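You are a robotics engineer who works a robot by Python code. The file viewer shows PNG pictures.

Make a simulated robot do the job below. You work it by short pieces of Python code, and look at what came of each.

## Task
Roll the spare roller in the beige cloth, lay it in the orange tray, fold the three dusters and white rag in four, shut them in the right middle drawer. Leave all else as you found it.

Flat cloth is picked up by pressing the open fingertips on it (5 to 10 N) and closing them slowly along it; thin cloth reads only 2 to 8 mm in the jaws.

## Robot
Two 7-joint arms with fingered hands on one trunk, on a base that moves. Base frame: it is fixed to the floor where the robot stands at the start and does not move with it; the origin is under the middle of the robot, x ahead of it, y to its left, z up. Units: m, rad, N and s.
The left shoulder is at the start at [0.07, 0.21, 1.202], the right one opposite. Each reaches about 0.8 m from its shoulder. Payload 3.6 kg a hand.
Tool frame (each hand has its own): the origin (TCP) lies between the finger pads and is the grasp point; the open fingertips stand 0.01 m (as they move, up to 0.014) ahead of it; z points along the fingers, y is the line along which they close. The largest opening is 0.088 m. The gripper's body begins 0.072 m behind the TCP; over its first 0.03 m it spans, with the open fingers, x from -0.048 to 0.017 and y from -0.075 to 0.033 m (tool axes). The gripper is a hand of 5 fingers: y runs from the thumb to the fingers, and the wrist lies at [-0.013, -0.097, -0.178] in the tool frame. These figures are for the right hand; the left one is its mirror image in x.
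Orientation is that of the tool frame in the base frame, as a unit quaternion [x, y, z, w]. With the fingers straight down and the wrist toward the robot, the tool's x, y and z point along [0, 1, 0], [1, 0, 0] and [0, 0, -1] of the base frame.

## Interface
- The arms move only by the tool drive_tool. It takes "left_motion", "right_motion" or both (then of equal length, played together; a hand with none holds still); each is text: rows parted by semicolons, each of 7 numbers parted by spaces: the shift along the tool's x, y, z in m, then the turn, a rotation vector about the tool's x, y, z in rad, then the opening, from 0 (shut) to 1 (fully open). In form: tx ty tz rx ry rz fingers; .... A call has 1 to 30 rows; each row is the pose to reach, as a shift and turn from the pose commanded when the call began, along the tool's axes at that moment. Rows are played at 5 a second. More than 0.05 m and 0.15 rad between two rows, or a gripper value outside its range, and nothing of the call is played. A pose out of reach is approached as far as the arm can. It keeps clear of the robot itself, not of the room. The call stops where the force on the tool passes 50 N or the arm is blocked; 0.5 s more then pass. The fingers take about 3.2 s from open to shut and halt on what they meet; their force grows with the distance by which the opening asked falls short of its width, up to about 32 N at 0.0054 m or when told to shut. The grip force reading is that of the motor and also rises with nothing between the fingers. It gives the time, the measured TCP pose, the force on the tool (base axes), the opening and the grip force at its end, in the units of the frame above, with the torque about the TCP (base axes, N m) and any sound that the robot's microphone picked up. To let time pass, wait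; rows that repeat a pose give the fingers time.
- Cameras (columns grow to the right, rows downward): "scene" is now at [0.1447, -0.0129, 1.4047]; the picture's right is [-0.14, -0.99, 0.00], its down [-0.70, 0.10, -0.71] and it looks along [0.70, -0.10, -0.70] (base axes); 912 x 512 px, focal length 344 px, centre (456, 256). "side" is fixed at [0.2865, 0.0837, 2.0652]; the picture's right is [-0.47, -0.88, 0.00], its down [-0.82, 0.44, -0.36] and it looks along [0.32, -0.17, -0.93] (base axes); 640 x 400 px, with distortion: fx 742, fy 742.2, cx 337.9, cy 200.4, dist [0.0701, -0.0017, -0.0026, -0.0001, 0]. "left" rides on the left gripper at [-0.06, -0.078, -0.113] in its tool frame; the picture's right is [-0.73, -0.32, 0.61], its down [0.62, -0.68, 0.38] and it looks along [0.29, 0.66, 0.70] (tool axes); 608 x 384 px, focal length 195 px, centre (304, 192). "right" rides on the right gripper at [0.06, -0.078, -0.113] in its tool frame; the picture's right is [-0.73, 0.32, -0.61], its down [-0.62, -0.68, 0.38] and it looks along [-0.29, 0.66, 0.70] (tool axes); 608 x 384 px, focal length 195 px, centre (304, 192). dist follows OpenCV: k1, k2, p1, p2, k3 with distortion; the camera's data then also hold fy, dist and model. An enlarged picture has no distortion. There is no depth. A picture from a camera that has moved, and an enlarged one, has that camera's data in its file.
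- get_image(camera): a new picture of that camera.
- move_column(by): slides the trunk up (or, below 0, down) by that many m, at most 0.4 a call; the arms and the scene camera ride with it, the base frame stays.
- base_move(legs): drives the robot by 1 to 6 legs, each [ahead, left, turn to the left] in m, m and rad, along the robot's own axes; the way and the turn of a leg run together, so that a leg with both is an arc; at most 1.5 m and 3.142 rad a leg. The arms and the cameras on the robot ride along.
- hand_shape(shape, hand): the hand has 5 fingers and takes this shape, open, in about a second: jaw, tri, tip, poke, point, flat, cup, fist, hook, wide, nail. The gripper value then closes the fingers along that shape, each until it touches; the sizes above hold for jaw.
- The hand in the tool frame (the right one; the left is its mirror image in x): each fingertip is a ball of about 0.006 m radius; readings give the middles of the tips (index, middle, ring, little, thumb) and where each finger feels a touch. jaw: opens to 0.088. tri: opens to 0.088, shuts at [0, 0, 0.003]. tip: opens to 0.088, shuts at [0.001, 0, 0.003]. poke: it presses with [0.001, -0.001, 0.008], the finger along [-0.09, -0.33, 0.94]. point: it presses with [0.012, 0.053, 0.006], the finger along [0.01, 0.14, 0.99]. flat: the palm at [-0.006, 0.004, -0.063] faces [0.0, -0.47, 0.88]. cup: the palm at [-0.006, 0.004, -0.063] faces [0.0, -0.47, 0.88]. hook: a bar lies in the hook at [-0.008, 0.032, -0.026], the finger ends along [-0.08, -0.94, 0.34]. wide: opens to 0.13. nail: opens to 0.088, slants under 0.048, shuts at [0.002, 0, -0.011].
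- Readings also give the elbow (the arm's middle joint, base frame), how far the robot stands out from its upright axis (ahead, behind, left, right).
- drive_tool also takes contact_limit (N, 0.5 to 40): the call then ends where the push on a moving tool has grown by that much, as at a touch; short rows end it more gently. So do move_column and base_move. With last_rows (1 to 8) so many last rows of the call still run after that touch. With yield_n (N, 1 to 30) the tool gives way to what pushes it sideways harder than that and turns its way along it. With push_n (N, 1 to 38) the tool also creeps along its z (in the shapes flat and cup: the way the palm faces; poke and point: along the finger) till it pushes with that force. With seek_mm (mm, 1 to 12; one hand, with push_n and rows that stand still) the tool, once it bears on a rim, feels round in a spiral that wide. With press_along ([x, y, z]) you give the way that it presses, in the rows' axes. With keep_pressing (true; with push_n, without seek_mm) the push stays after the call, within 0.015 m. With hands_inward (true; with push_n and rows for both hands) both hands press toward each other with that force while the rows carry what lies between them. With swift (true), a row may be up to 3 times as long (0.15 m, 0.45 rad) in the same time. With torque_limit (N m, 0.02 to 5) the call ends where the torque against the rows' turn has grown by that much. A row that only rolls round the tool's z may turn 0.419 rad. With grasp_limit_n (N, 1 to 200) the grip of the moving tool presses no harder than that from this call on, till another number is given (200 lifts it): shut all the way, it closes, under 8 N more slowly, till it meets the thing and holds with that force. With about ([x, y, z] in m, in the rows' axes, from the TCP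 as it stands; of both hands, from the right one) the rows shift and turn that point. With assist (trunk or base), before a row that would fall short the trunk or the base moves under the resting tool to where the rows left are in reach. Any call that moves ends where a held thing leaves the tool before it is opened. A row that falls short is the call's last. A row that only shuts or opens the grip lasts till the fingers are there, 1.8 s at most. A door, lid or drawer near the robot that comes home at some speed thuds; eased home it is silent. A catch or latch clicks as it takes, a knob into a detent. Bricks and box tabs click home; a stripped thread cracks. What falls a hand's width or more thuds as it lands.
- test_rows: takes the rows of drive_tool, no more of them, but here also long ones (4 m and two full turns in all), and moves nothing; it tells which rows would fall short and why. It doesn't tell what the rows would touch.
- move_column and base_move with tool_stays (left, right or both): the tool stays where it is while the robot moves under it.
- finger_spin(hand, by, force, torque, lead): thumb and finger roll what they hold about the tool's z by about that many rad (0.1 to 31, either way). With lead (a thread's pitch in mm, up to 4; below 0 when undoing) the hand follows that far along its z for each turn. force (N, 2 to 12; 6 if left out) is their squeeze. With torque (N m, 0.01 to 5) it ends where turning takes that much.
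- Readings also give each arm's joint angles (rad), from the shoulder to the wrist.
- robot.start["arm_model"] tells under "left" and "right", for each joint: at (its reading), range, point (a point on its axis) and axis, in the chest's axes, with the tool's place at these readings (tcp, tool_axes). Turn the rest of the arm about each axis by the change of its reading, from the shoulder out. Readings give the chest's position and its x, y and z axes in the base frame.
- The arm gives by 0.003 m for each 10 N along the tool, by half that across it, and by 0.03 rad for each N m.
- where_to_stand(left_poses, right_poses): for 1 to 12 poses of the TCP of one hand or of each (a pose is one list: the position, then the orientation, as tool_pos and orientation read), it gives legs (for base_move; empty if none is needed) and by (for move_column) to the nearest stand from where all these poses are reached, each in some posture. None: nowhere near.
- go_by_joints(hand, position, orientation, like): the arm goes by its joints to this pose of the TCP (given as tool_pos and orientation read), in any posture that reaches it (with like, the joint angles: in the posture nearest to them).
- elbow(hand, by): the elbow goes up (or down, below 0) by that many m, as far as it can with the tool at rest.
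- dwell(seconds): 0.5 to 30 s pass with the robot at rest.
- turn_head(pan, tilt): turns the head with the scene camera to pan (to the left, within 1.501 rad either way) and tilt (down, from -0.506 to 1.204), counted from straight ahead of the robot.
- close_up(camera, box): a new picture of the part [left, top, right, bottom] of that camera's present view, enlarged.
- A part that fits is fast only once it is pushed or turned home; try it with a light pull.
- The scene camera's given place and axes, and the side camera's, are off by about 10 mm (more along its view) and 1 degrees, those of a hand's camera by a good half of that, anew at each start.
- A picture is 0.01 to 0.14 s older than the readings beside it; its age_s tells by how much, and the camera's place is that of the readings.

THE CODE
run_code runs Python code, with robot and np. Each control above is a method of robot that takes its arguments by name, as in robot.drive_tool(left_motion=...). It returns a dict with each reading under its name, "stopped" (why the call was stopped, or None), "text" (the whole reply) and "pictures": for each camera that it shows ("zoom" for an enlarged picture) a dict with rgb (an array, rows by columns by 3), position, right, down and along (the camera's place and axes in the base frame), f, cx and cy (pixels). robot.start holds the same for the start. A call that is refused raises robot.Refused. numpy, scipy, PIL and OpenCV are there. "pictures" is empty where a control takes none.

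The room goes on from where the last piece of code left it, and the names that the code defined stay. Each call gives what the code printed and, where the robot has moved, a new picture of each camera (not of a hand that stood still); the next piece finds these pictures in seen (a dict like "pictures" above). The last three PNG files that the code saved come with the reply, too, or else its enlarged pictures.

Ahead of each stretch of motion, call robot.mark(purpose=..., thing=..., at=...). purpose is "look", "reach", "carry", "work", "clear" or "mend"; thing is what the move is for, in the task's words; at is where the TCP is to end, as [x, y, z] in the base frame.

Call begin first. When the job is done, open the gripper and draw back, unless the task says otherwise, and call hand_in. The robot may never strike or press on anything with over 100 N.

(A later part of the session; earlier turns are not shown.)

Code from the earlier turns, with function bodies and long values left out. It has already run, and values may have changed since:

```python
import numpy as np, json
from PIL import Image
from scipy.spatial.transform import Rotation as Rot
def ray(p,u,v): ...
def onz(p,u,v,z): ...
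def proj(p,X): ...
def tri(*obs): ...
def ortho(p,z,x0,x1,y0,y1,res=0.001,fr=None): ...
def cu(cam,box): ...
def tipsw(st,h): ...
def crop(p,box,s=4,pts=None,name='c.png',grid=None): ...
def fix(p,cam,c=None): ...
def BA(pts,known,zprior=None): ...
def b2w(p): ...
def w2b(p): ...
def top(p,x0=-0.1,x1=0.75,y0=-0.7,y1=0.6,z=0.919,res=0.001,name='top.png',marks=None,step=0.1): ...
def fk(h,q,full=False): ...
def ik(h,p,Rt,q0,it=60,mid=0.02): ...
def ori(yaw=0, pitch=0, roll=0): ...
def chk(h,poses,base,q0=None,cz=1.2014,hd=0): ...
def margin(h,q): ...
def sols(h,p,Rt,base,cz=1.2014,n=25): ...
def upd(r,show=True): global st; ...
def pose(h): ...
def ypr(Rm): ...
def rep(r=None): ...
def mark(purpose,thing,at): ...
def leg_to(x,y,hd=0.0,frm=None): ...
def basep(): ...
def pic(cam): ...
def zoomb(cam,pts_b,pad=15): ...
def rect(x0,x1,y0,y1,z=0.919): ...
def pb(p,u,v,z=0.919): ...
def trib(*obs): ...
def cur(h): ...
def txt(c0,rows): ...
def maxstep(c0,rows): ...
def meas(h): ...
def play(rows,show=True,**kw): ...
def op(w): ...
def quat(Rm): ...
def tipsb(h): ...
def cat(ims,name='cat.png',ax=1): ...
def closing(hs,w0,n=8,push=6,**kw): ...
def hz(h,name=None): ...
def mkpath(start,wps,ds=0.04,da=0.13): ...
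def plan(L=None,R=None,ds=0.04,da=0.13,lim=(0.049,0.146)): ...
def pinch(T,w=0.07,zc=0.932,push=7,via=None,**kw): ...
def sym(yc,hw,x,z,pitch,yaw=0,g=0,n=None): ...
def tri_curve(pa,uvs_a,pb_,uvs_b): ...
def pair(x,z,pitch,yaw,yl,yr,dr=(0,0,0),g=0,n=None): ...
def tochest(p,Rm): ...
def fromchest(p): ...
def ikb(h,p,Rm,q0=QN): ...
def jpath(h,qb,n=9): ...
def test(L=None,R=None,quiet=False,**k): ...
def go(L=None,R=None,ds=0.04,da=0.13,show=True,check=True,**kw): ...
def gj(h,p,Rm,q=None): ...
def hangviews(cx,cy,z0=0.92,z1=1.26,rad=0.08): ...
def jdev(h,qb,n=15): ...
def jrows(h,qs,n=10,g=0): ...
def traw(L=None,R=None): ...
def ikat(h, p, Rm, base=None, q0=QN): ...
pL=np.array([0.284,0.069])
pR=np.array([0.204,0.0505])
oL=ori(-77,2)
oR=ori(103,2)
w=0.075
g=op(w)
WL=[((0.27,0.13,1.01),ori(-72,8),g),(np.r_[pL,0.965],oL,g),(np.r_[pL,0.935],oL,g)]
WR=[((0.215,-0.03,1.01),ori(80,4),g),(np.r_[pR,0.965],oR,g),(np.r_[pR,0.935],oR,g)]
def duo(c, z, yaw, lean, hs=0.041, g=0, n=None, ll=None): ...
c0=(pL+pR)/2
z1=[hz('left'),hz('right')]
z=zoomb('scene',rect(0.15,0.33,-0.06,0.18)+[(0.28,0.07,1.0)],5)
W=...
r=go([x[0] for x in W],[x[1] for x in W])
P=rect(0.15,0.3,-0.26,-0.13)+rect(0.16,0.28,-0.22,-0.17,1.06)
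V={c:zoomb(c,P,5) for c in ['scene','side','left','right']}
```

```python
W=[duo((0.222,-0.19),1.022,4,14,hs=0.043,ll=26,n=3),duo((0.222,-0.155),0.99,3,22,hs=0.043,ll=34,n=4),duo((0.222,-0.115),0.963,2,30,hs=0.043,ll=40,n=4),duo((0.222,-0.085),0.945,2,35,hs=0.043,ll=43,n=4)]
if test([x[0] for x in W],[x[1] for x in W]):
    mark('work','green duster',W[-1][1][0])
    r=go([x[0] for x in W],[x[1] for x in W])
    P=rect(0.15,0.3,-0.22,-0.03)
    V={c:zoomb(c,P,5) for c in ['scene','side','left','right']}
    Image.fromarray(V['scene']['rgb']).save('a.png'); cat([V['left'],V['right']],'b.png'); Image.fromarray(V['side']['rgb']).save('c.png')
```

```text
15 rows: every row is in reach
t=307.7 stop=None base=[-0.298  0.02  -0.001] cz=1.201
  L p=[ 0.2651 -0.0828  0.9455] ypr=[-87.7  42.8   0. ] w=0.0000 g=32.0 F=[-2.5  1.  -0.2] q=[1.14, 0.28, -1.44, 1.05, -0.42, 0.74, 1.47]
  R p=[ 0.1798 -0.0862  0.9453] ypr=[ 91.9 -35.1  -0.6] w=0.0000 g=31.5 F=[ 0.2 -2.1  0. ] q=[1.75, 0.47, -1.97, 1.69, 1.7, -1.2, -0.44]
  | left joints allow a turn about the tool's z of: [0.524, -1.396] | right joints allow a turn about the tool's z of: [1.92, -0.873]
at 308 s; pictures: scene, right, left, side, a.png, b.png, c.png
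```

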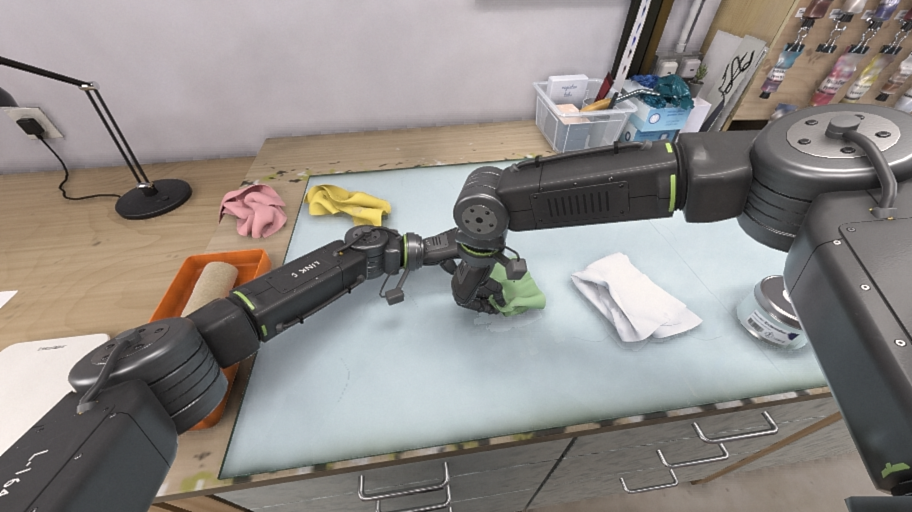

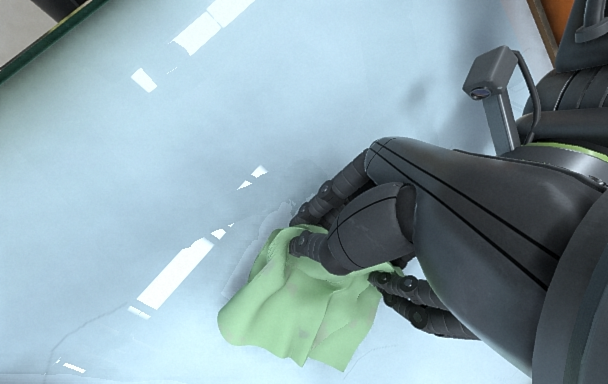

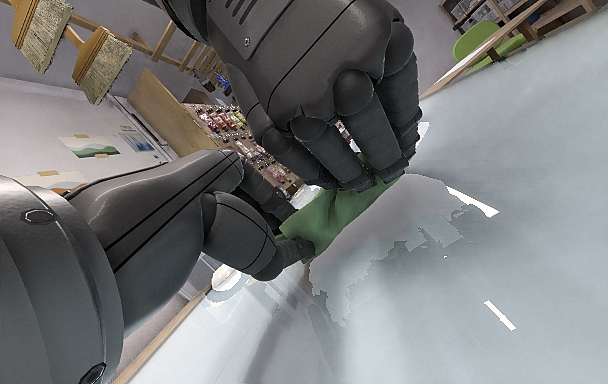

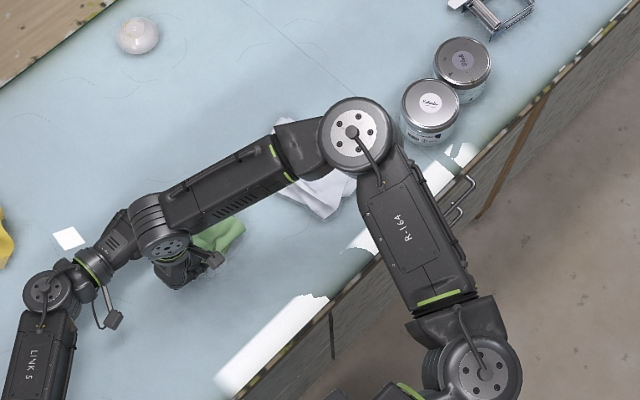

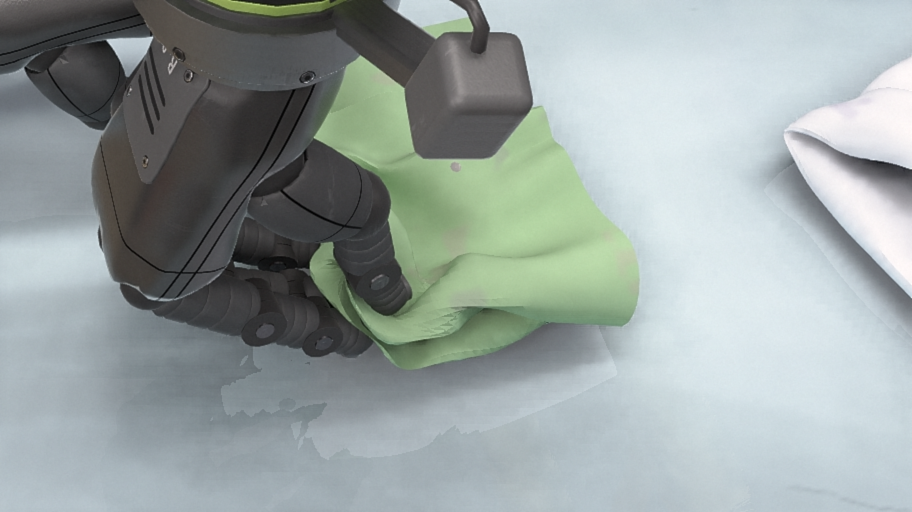

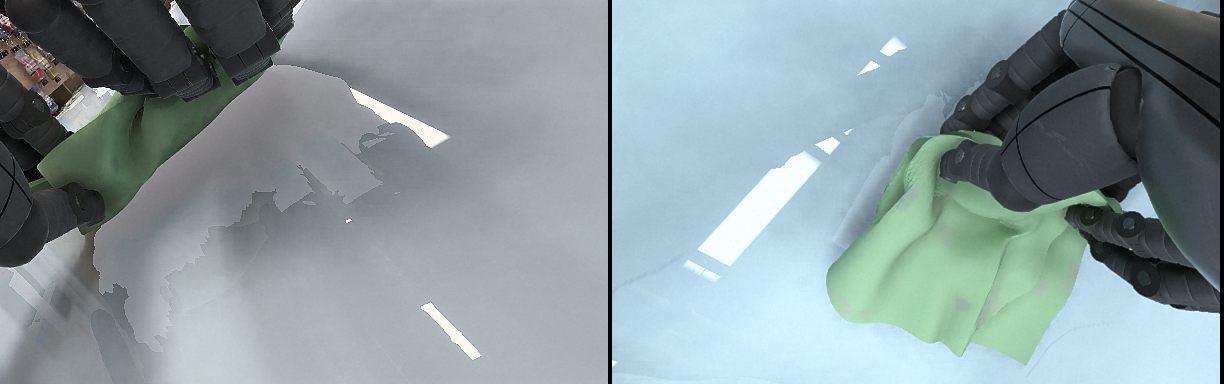

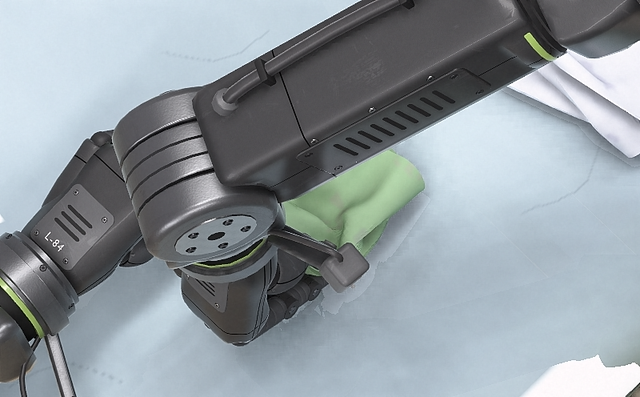

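```python
g=op(0.022)
W=[duo((0.222,-0.083),0.946,2,35,hs=0.043,ll=43,g=g,n=2),duo((0.222,-0.04),0.951,2,35,hs=0.044,ll=42,g=g,n=4),duo((0.222,-0.015),0.975,2,28,hs=0.047,ll=36,g=op(0.028),n=2)]
WL=[x[0] for x in W]+[((0.29,0.08,1.03),ori(-62,30),op(0.03),5)]
WR=[x[1] for x in W]+[((0.20,-0.03,1.07),ori(70,-5),op(0.03),5)]
if test(WL,WR):
    mark('clear','green duster',WR[-1][0])
    r=go(WL,WR)
    P=rect(0.15,0.3,-0.22,-0.03)
    V={c:zoomb(c,P,5) for c in ['scene','side','left']}
    Image.fromarray(V['scene']['rgb']).save('a.png'); cat([V['left'],V['side']],'b.png')
```

```text
13 rows: every row is in reach
t=311.4 stop=None base=[-0.298  0.02  -0.001] cz=1.200
  L p=[0.2898 0.0808 1.0295] ypr=[-62.1  30.3  -0.3] w=0.0302 g=0.1 F=[-1.5  0.9 -0.1] q=[1.61, 0.79, -1.82, 1.62, -0.61, 0.3, 2.11]
  R p=[ 0.2    -0.0296  1.0704] ypr=[69.9 -5.1  0.4] w=0.0311 g=0.0 F=[-0.9 -0.5 -0.1] q=[1.82, 0.66, -1.72, 1.76, 1.86, -0.98, -0.16]
  | left joints allow a turn about the tool's z of: [1.396, -3.491] | right joints allow a turn about the tool's z of: [2.443, -1.047]
at 311 s; pictures: scene, right, left, side, a.png, b.png
```

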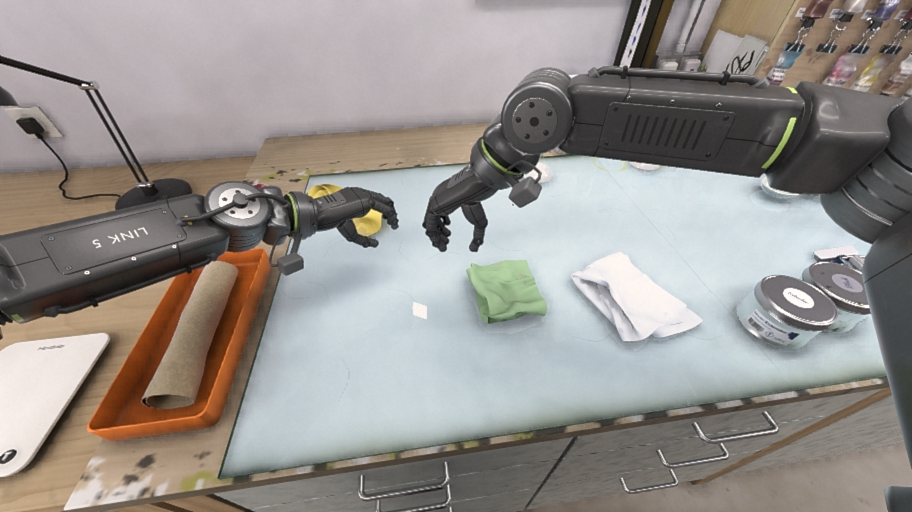

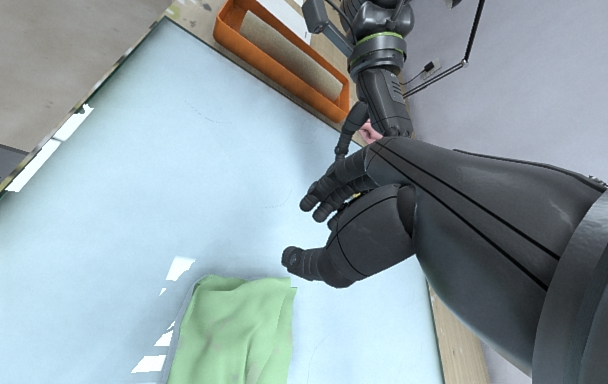

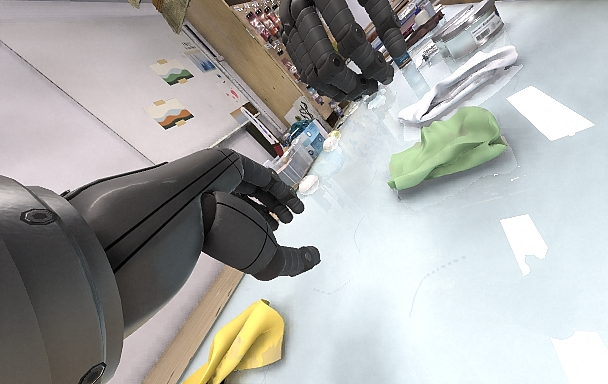

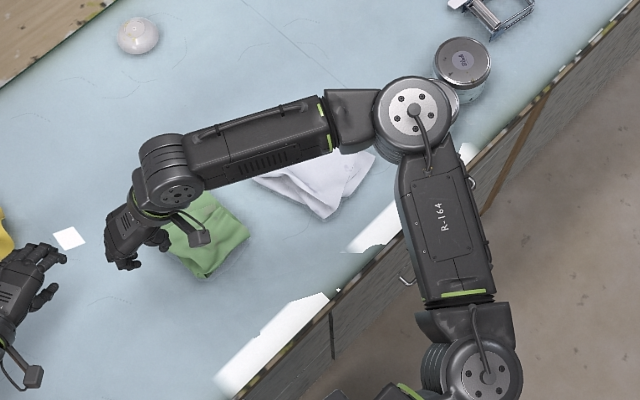

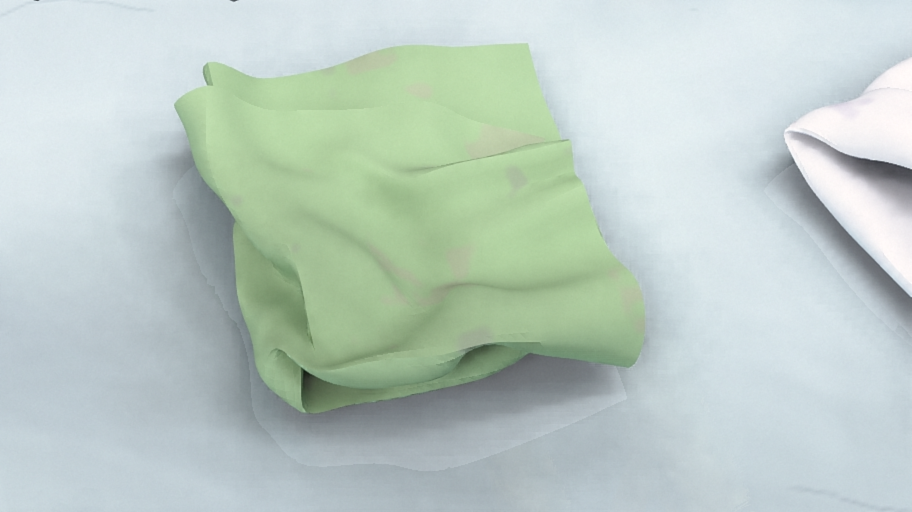

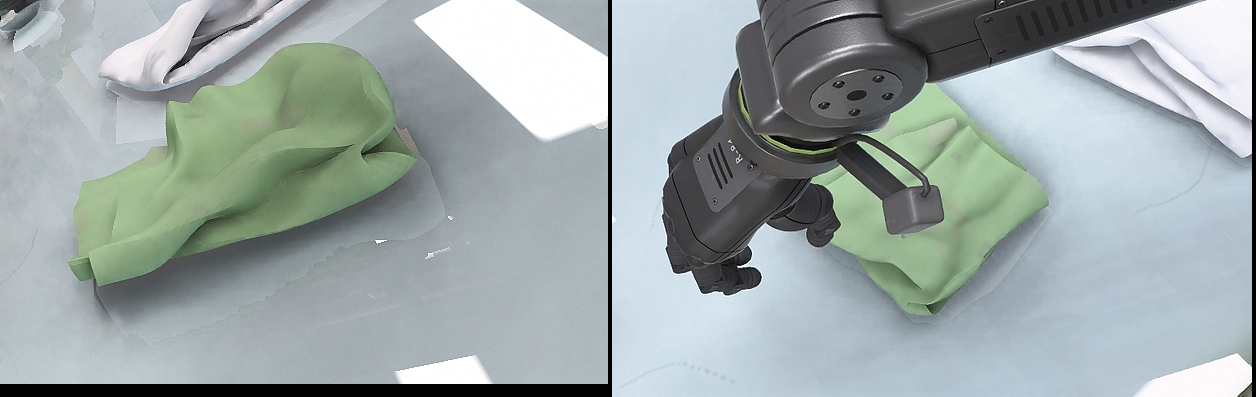

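```python
S=V['scene']; D_=V['side']; Lc=V['left']
print('top corner',trib((S,570,140),(D_,955-612,118),(Lc,168,101)))
print('2nd corner',trib((S,528,43),(Lc,81,182)))
print('crease-1 end top',trib((S,640,290),(Lc,310,44)), pb(D_,1048-612,203,0.935))
print('near-left',trib((S,305,412),(D_,932-612,315),(Lc,416,157)))
print('far-left',trib((S,177,103),(Lc,97,270)))
top(S,0.13,0.33,-0.22,-0.02,z=0.93,res=0.0003,name='a.png',step=0.05)
Y=zoomb('scene',rect(0.38,0.64,0.06,0.3,0.93),4); Image.fromarray(Y['rgb']).save('b.png')
Y2=fix(cu('left',[170,285,310,384]),'left'); Image.fromarray(Y2['rgb']).save('c.png')
```

```text
top corner (array([ 0.2315, -0.164 ,  0.9528]), [0.0036, 0.0061, 0.0027])
2nd corner (array([ 0.29  , -0.1735,  0.9304]), [0.0007, 0.0007])
crease-1 end top (array([ 0.1743, -0.1699,  0.9424]), [0.0033, 0.0033]) [ 0.1633 -0.1673  0.935 ]
near-left (array([ 0.1639, -0.0723,  0.926 ]), [0.0013, 0.0009, 0.0008])
far-left (array([ 0.2663, -0.053 ,  0.9455]), [0.0005, 0.0005])
at 311 s; pictures: a.png, b.png, c.png
```

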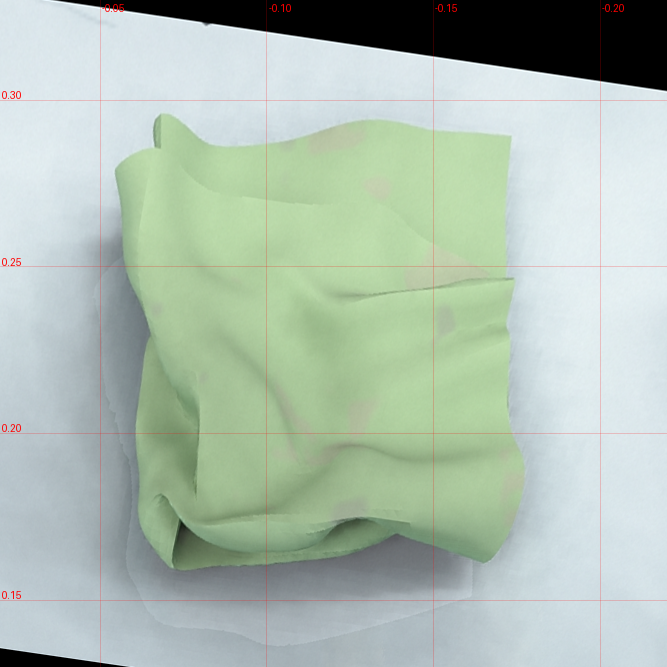

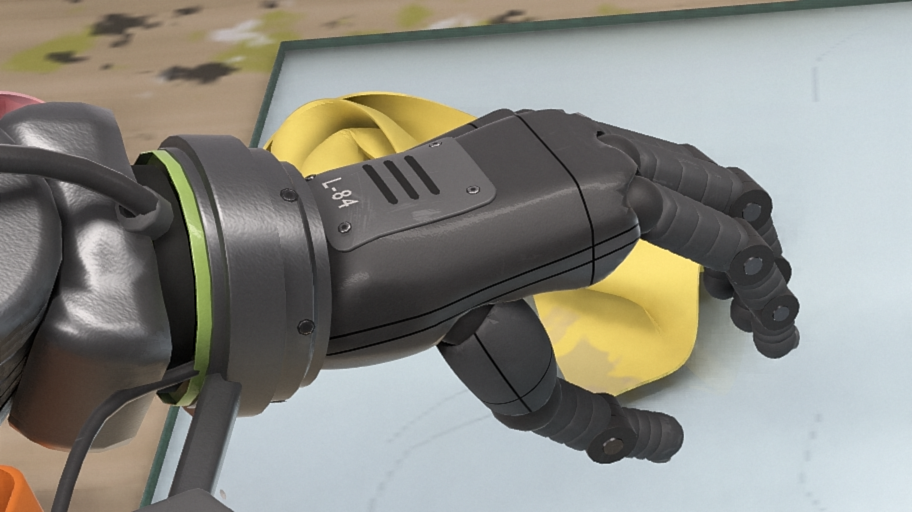

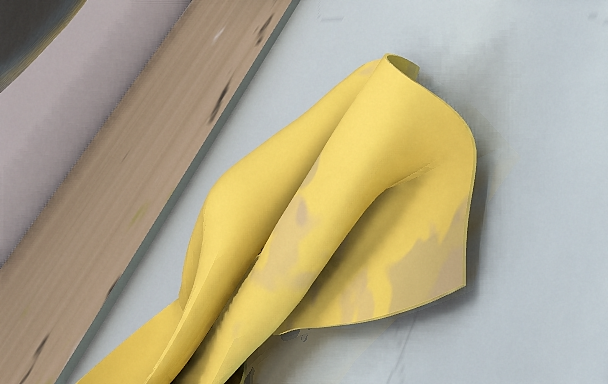

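```python
P=rect(0.20,0.27,-0.185,-0.12,0.93)+rect(0.20,0.27,-0.185,-0.12,0.96)
Z={}
for c in ['scene','side','left']: Z[c]=zoomb(c,P,3)
Z['right']=fix(cu('right',[160,300,300,384]),'right')
Image.fromarray(Z['scene']['rgb']).save('a.png'); cat([Z['left'],Z['right']],'b.png'); Image.fromarray(Z['side']['rgb']).save('c.png')
```

```text
at 311 s; pictures: a.png, b.png, c.png
```

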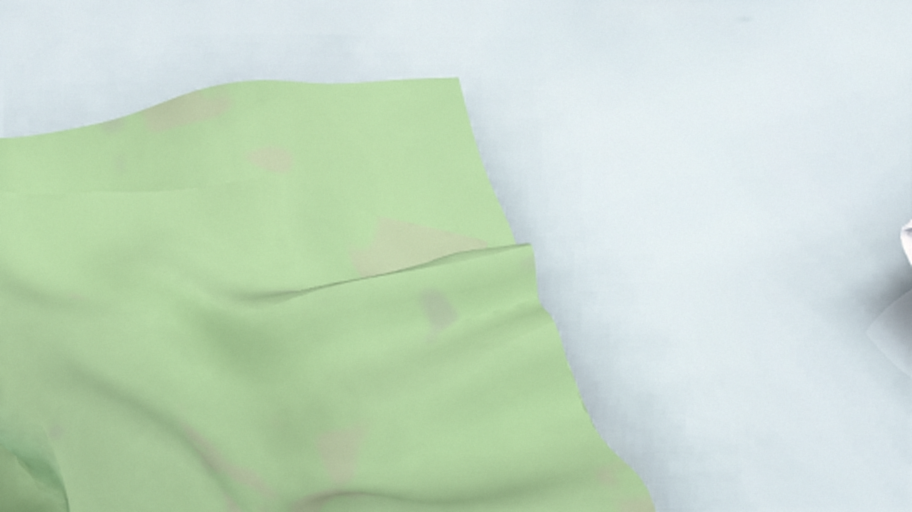

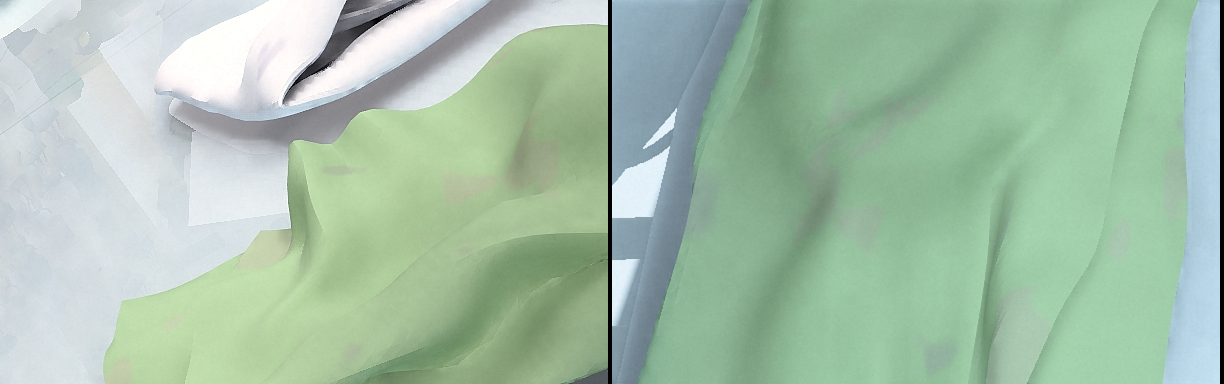

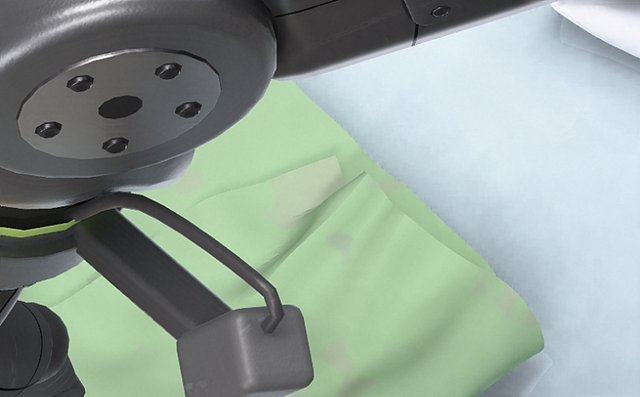

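```python
print(trib((Z['side'],336,155),(Z['left'],259,230)))
mark('reach','yellow duster',(0.33,0.03,1.03))
r=upd(robot.base_move(legs=[leg_to(-0.297,0.11)]))
WL=[((0.24,0.215,1.0),ori(-25,38),op(0.03))]
WR=[((0.33,0.03,1.03),ori(40,18),op(0.04))]
r=go(WL,WR)
P=rect(0.39,0.62,0.07,0.29,0.92)+[(0.55,0.2,0.97)]
V={c:zoomb(c,P,4) for c in ['scene','left','right']}
Image.fromarray(V['scene']['rgb']).save('a.png'); cat([V['left'],V['right']],'b.png')
```

```text
(array([ 0.2466, -0.1655,  0.9335]), [0.0004, 0.0004])
t=313.3 stop=None base=[-0.297  0.109 -0.001] cz=1.200
  L p=[0.2909 0.1695 1.0293] ypr=[-62.2  30.3  -0.2] w=0.0302 g=0.1 F=[-1.7  1.  -0.8] q=[1.61, 0.79, -1.82, 1.62, -0.61, 0.3, 2.11]
  R p=[0.2009 0.0583 1.0701] ypr=[69.9 -4.9  0.5] w=0.0311 g=0.2 F=[-0.7 -0.3 -0.5] q=[1.82, 0.66, -1.72, 1.77, 1.86, -0.98, -0.16]
t=315.5 stop=None base=[-0.297  0.11  -0.001] cz=1.200
  L p=[0.2399 0.2159 0.9999] ypr=[-25.   37.9  -0.4] w=0.0302 g=0.1 F=[-1.9 -0.6  0.2] q=[1.76, 0.9, -2.23, 2.18, -0.3, -0.82, 2.0]
  R p=[0.3297 0.0309 1.0302] ypr=[40.1 18.1  0.1] w=0.0400 g=0.1 F=[-1.5  1.   1. ] q=[1.67, 0.71, -1.8, 1.62, 1.28, -0.47, 0.43]
  | left joints allow a turn about the tool's z of: [5.411, -0.698] | right joints allow a turn about the tool's z of: [2.443, 0.0]
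at 316 s; pictures: scene, right, left, side, a.png, b.png
```

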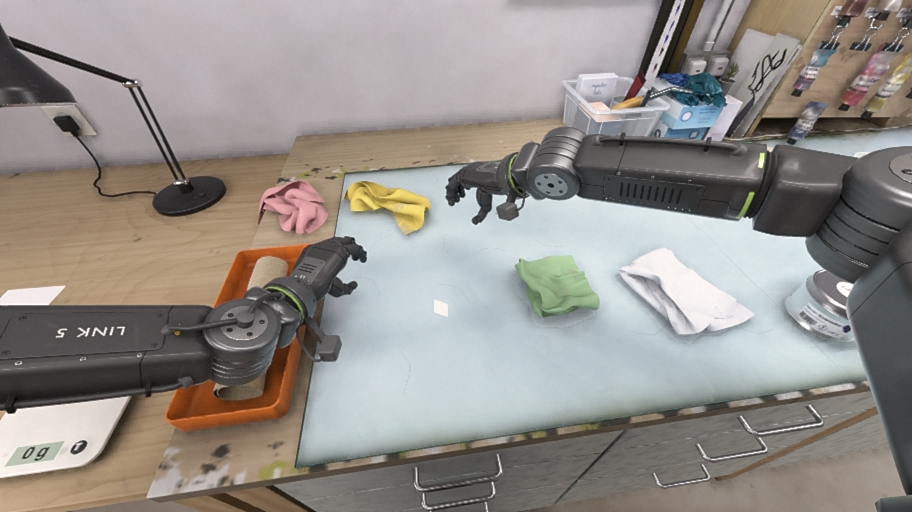

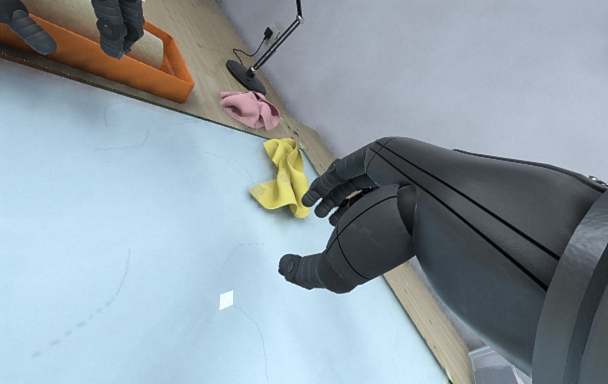

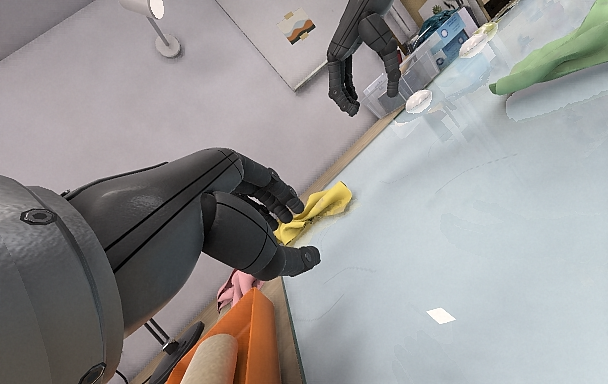

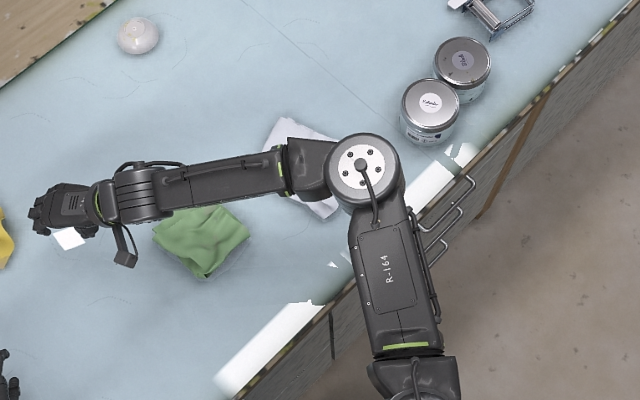

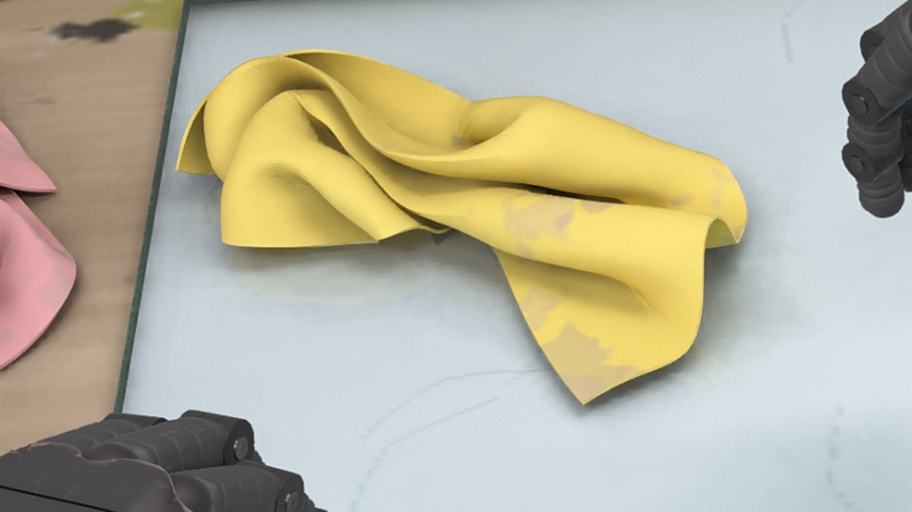

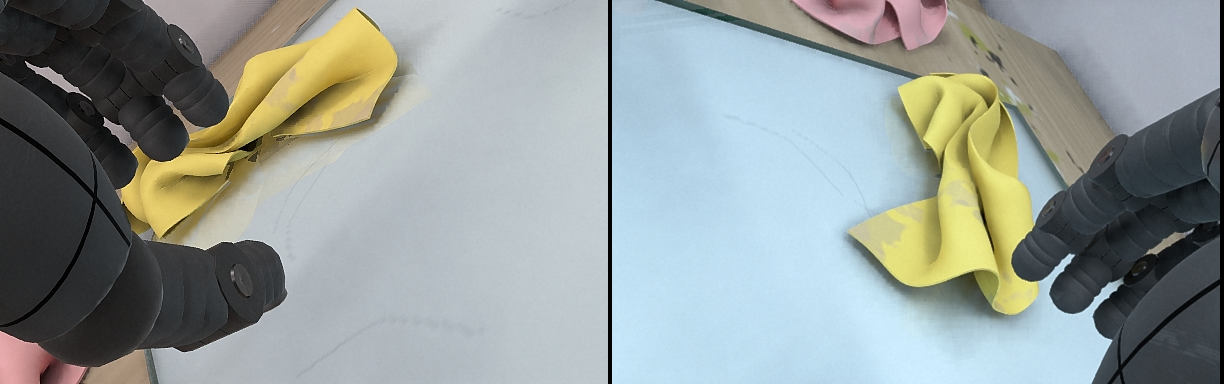

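```python
S,Lc,Rc=V['scene'],V['left'],V['right']
print('tip',trib((S,585,404),(Rc,236,233),(Lc,372,118)))
print('ridge end',trib((S,716,217),(Rc,376,271),(Lc,358,10)))
print(tri_curve(S,[(610,390),(640,377),(670,364),(690,348),(700,320),(704,280),(707,235)],Rc,[(236,233),(250,246),(268,266),(285,282),(305,287),(330,280),(355,271),(376,271)]))
print(tri_curve(S,[(565,380),(540,345),(515,295),(497,252)],Rc,[(236,233),(265,215),(295,205),(325,196)]))
print('corner2',trib((S,177,170),(Rc,308,76)))
print('corner3',trib((S,380,241),(Rc,311,149)))
print('pt4',trib((S,222,243),(Rc,286,90),(Lc,162,237)))
```

```text
tip (array([0.4057, 0.1412, 0.9205]), [0.0005, 0.0007, 0.0005])
ridge end (array([0.4529, 0.095 , 0.9515]), [0.003, 0.0022, 0.0012])
[[0.4066 0.1324 0.9245 0.    ]
 [0.4173 0.1227 0.9196 0.    ]
 [0.4199 0.1126 0.9217 0.    ]
 [0.4197 0.1057 0.9277 0.0001]
 [0.4258 0.1015 0.9339 0.    ]
 [0.4312 0.099  0.9458 0.    ]
 [0.4455 0.0964 0.9527 0.    ]]
[[0.4158 0.1466 0.9228 0.    ]
 [0.4349 0.1541 0.9225 0.    ]
 [0.4625 0.1618 0.9223 0.    ]
 [0.4848 0.1674 0.9234 0.0005]]
corner2 (array([0.5354, 0.2776, 0.9298]), [0.0033, 0.0033])
corner3 (array([0.4982, 0.2075, 0.9224]), [0.0006, 0.0006])
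pt4 (array([0.5042, 0.2602, 0.9238]), [0.0008, 0.0005, 0.0007])
at 316 s; pictures: none, as the robot has not moved
```

```python
oA=ori(52,43); pA=np.array([0.442,0.115,0.9475]); u=np.array([np.cos(np.radians(60)),np.sin(np.radians(60)),0])
g=op(0.032)
WR=[(pA-0.055*u+[0,0,0.022],ori(50,38),g),(pA-0.025*u,oA,g,3)]
if test(None,WR+[(pA,oA,g)]):
    mark('reach','yellow duster',pA)
    r=go(None,WR)
    print(tipsb('right'))
    zr=hz('right'); s=zoomb('scene',rect(0.39,0.48,0.06,0.17,0.92)+[(0.44,0.1,0.97)],4); l=zoomb('left',rect(0.39,0.48,0.06,0.17,0.92)+[(0.44,0.1,0.97)],4)
    cat([zr,l],'a.png'); Image.fromarray(s['rgb']).save('b.png')
```

```text
8 rows: every row is in reach
t=318.2 stop=None base=[-0.297  0.11  -0.001] cz=1.200
  L p=[0.2403 0.2154 0.9997] ypr=[-25.   37.9  -0.4] w=0.0302 g=0.1 F=[-1.2 -0.2  0.2] q=[1.76, 0.89, -2.23, 2.18, -0.3, -0.83, 2.0]
  R p=[0.4307 0.0931 0.9479] ypr=[52.1 42.5 -0.4] w=0.0328 g=0.0 F=[-0.9  0.9  2.3] q=[1.03, 0.21, -0.88, 0.71, 2.19, -0.56, -1.45]
  | right joints allow a turn about the tool's z of: [0.349, -0.175]
[[0.4369 0.11   0.9596]
 [0.449  0.1013 0.9611]
 [0.4585 0.0923 0.964 ]
 [0.4653 0.0791 0.9716]
 [0.4211 0.0812 0.9307]]
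at 318 s; pictures: scene, right, side, a.png, b.png
```

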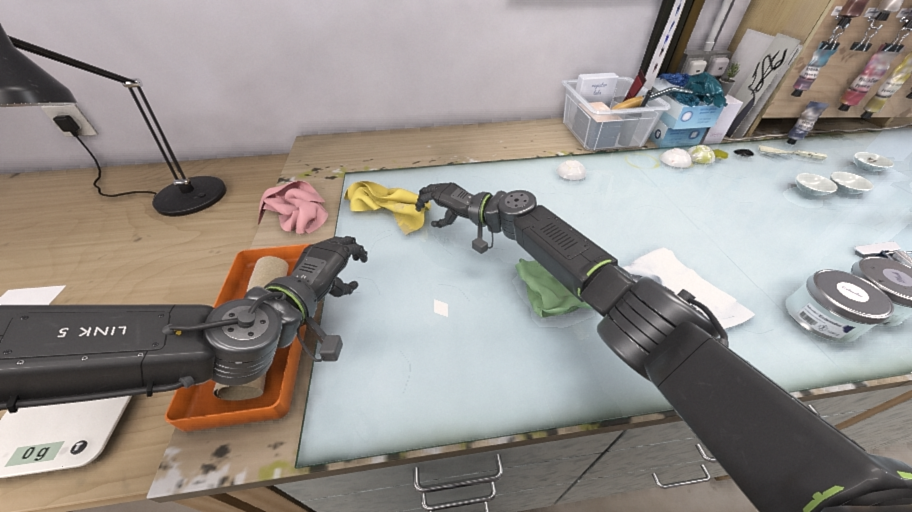

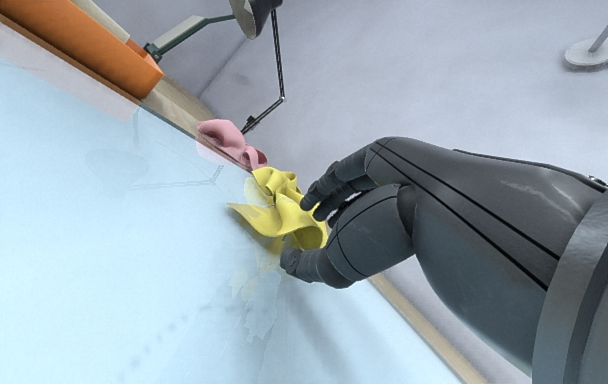

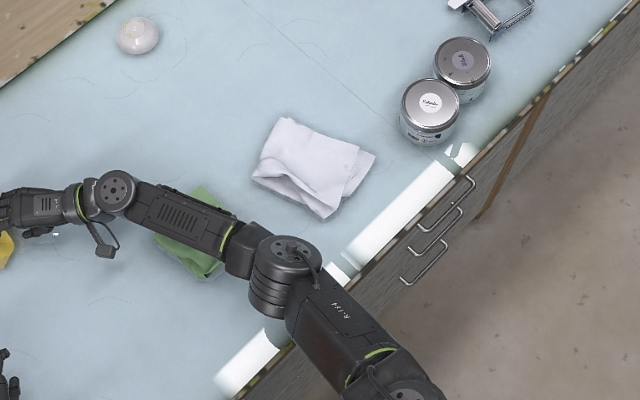

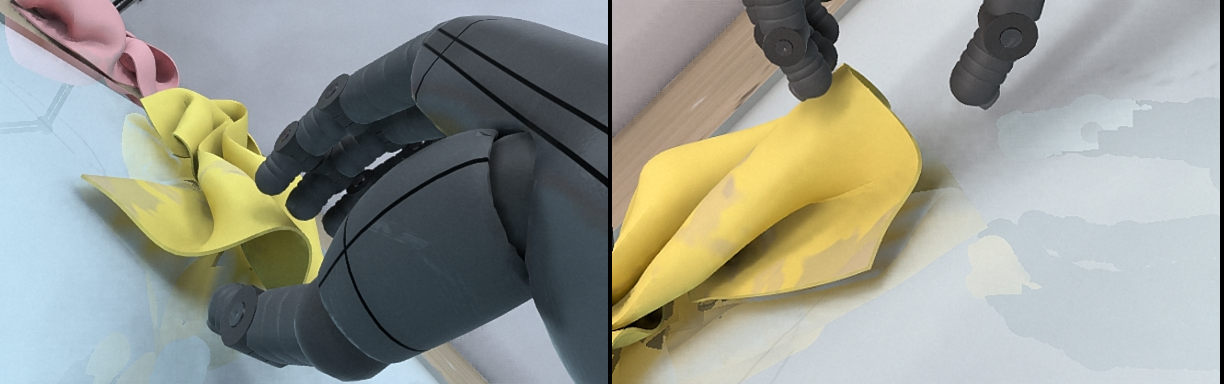

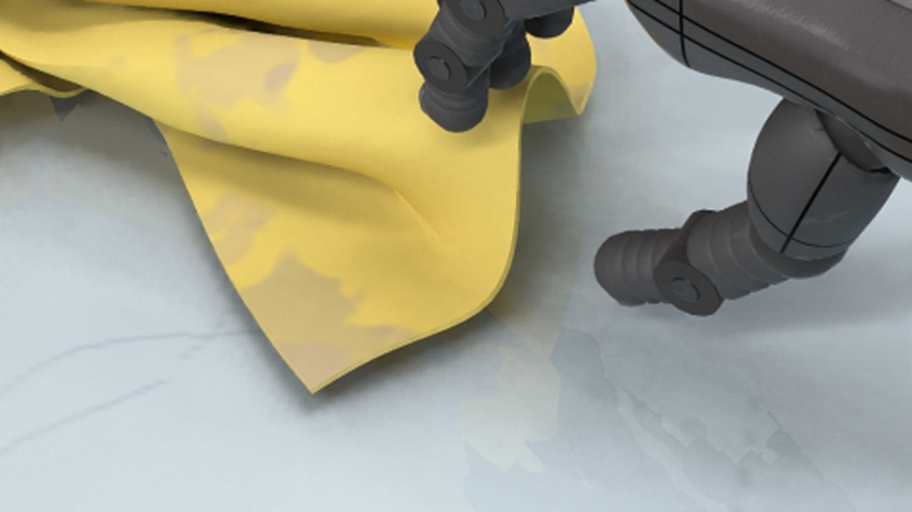

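```python
pl=[(83,177),(120,214),(150,243),(180,254),(215,251),(245,241),(270,230),(292,227),(308,240),(311,265)]
print(tri_curve(s,[(400,350),(450,328),(490,302),(510,262),(517,210),(520,140),(527,90),(542,68),(560,85)],zr,pl))
print(tri_curve(s,[(490,302),(510,262),(517,210),(520,140),(527,90)],l,[(259,268),(275,230),(297,195),(309,160),(300,130),(270,103),(236,66)]))
```

```text
[[0.4124 0.1246 0.9231 0.    ]
 [0.4166 0.1151 0.9236 0.0001]
 [0.4188 0.1071 0.9272 0.    ]
 [0.4237 0.1027 0.9322 0.0001]
 [0.4303 0.1003 0.9393 0.    ]
 [0.4379 0.0985 0.9495 0.0001]
 [0.4471 0.0962 0.9541 0.0001]
 [0.4571 0.0927 0.9514 0.    ]
 [0.4491 0.0898 0.953  0.    ]]
[[0.4193 0.1074 0.9272 0.0004]
 [0.4409 0.1024 0.9183 0.    ]
 [0.4784 0.0995 0.9008 0.    ]
 [0.5275 0.0966 0.8807 0.    ]
 [0.567  0.0932 0.8641 0.    ]]
at 318 s; pictures: none, as the robot has not moved
```

```python
pA=np.array([0.448,0.119,0.948])
r=go(None,[((0.443,0.102,0.948),oA,g,2),(pA,oA,g,2),(pA,oA,0,2)])
z1=hz('right')
mark('carry','yellow duster',(0.33,0.10,0.985))
r=go(None,[((0.44,0.115,0.972),ori(52,44),0,3),((0.385,0.105,0.985),ori(48,48),0,4),((0.33,0.10,0.985),ori(45,50),0,4)])
P=rect(0.27,0.40,0.08,0.2,0.92)+[(0.33,0.1,1.01)]
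V={c:zoomb(c,P,4) for c in ['scene','side','left']}; V['right']=hz('right')
Image.fromarray(V['scene']['rgb']).save('a.png'); cat([V['left'],V['right']],'b.png'); cat([z1,V['side']],'c.png')
```

```text
t=321.5 stop=stopped in row 6 (right hand): the held thing left the tool; the commanded pose is now the measured one base=[-0.297  0.111 -0.001] cz=1.201
  L p=[0.2404 0.2156 0.9996] ypr=[-25.   37.9  -0.4] w=0.0302 g=0.1 F=[-1.3 -0.2 -0.2] q=[1.76, 0.89, -2.23, 2.18, -0.3, -0.83, 2.0]
  R p=[0.4483 0.1187 0.9479] ypr=[51.9 43.3 -0. ] w=0.0064 g=10.8 F=[-1.1  1.4  2.2] q=[1.2, -0.06, -0.71, 0.13, 2.28, -0.74, -1.78]
  | left_mean force: [-1.33, -0.54, -0.44] | right_mean force: [-1.3, 1.09, 2.1] | right joints allow a turn about the tool's z of: [0.0, 0.0] | stopped in row 6 (right hand): the held thing left the tool; the commanded pose is now the measured one
t=325.4 stop=None base=[-0.298  0.11  -0.001] cz=1.201
  L p=[0.2403 0.215  0.9997] ypr=[-25.   37.9  -0.4] w=0.0302 g=0.0 F=[-0.9 -0.  -0.2] q=[1.76, 0.89, -2.23, 2.18, -0.3, -0.83, 2.0]
  R p=[0.328  0.0999 0.985 ] ypr=[44.9 49.9  0.3] w=0.0000 g=32.0 F=[-0.4  1.6  2.1] q=[1.13, 0.65, -1.49, 1.58, 2.1, 0.21, -0.86]
  | right joints allow a turn about the tool's z of: [0.698, 0.0]
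at 325 s; pictures: scene, right, side, a.png, b.png, c.png
```

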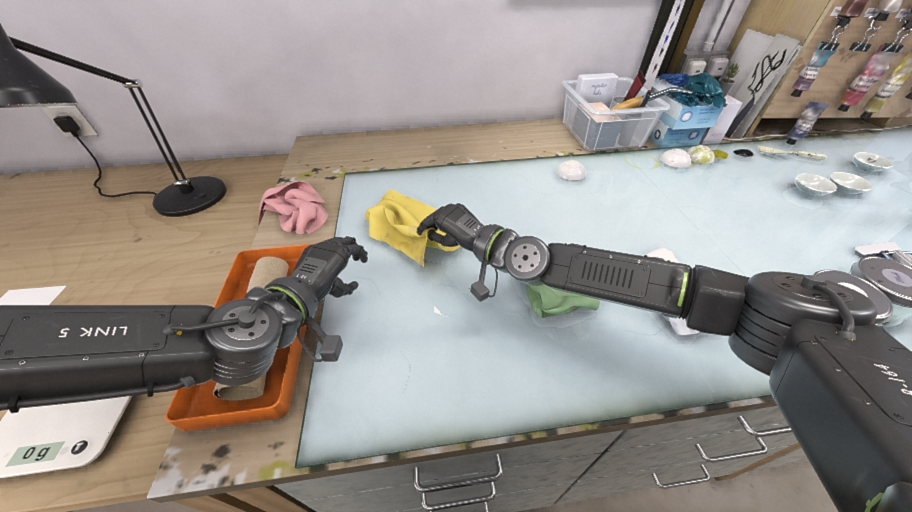

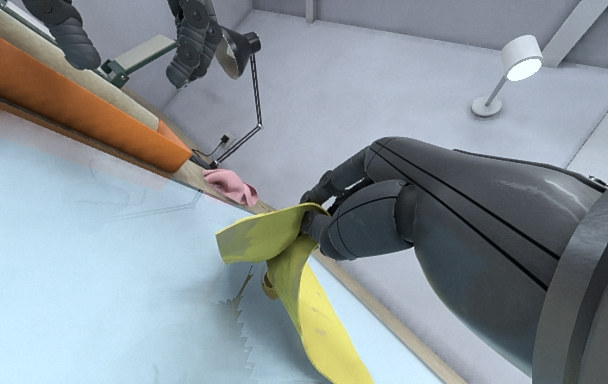

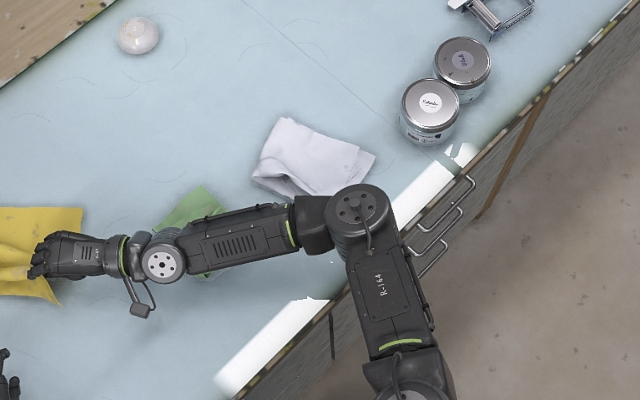

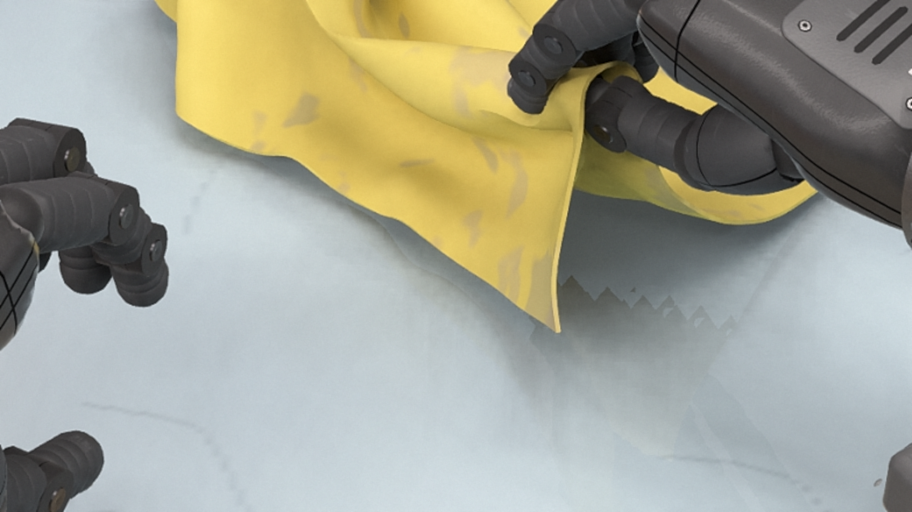

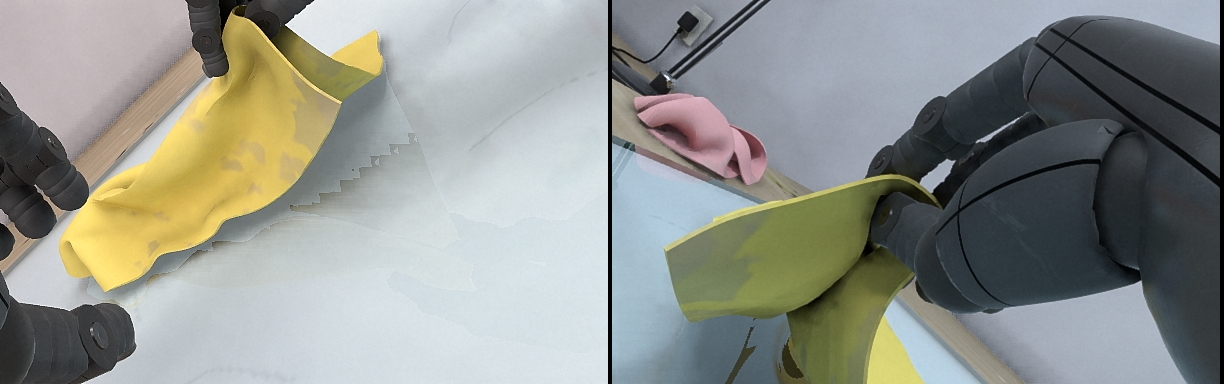

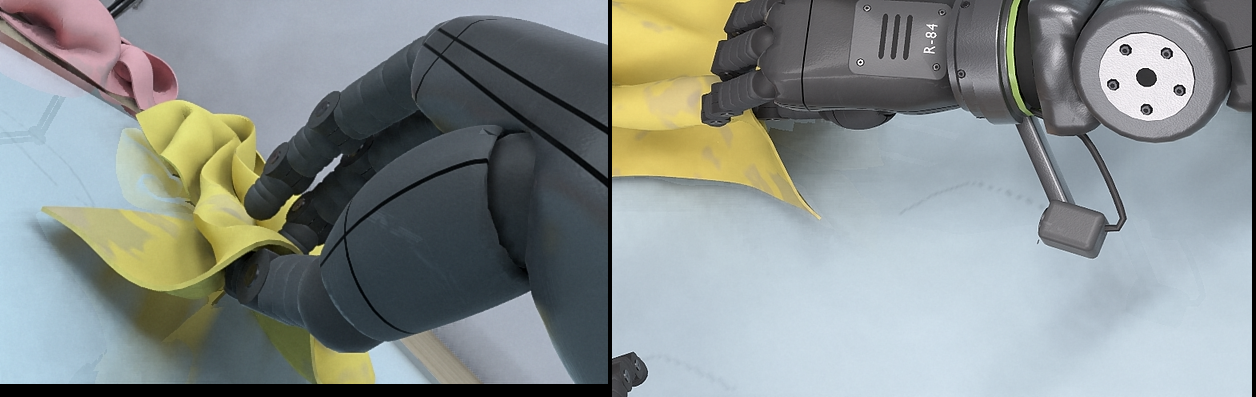

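```python
S,Lc,Rc,D_=V['scene'],V['left'],V['right'],V['side']
T,e=trib((S,559,332),(Lc,341,101),(Rc,53,249),(D_,208,218)); print('tip',T,e)
print(tri_curve(S,[(555,290),(558,250),(568,200),(578,150)],Lc,[(341,101),(315,85),(290,67),(268,42),(245,18)]))
print(tri_curve(S,[(530,315),(490,290),(450,260),(400,222),(350,198),(295,158)],Lc,[(341,101),(332,128),(315,155),(290,190),(260,208),(225,225),(205,240),(165,255)]))
print(trib((S,177,115),(Lc,106,292)))
sd=pic('side'); print(pb(sd,82,208,0.925))
```

```text
tip [0.2721 0.1112 0.9619] [0.0009, 0.0005, 0.0012, 0.0014]
[[0.2797 0.1106 0.9681 0.    ]
 [0.2877 0.1088 0.9742 0.    ]
 [0.2972 0.105  0.9818 0.    ]
 [0.3043 0.1013 0.9919 0.    ]]
[[0.2935 0.1176 0.9458 0.0001]
 [0.3205 0.1281 0.9293 0.    ]
 [0.3375 0.1386 0.9257 0.0001]
 [0.3564 0.1521 0.924  0.0001]
 [0.372  0.1664 0.9208 0.0001]
 [0.3878 0.181  0.9236 0.0006]]
(array([0.4131, 0.2168, 0.9232]), [0.0003, 0.0003])
[ 0.3991 -0.0099  0.925 ]
at 325 s; pictures: none, as the robot has not moved
```

```python
def aim(h,az,pitch,sup):
    # thumb-under pose ori(az,pitch), rolled about the fingers so that the index side rises by sup
    return ori(az,pitch)@Rot.from_euler('z',sup if h=='right' else -sup,degrees=True).as_matrix()
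def parts(h,p,Rm):
    s=1 if h=='right' else -1; p=np.array(p)
    return dict(cam=p+Rm@[0.06*s,-0.078,-0.113],wrist=p+Rm@[-0.013*s,-0.097,-0.178],little=p+Rm@[-0.048*s,0.03,-0.07])
oR=aim('right',32,50,28); pR=np.array([0.335,0.085,0.972]); print(oR[:,0])
p0,R0_,_=meas('right'); dT=R0_.T@(T-p0); nT=R0_.T@np.array([-0.04,0.92,0.28]); dg=R0_.T@np.array([0.99,0.05,0])
T2=pR+oR@dT; print('tip',T2,'n',oR@nT,'diag',oR@dg)
oL=aim('left',-42,47,25); print(oL[:,1]@(oR@nT), parts('right',pR,oR), parts('left',T2,oL))
pre=T2-0.05*np.array([np.cos(np.radians(-42)),np.sin(np.radians(-42)),0])+[0,0,0.008]
print(test([(pre,oL,op(0.03)),(T2+[0.01,-0.008,0],oL,op(0.03))],[(pR,oR,0),(pR,oR,0)]))
```

```text
[-0.212   0.9087  0.3596]
tip [0.2913 0.1281 0.9692] n [0.4984 0.6779 0.4674] diag [ 0.8514 -0.4244 -0.2786]
0.6122186445529247 {'cam': array([0.1919, 0.1012, 1.0135]), 'wrist': array([0.1513, 0.0104, 1.0161]), 'little': array([0.3216, 0.01  , 1.02  ])} {'cam': array([0.1484, 0.1392, 1.0131]), 'wrist': array([0.1276, 0.2362, 1.0222]), 'little': array([0.2943, 0.201 , 1.022 ])}
9 rows: every row is in reach
True
at 325 s; pictures: scene, side
```

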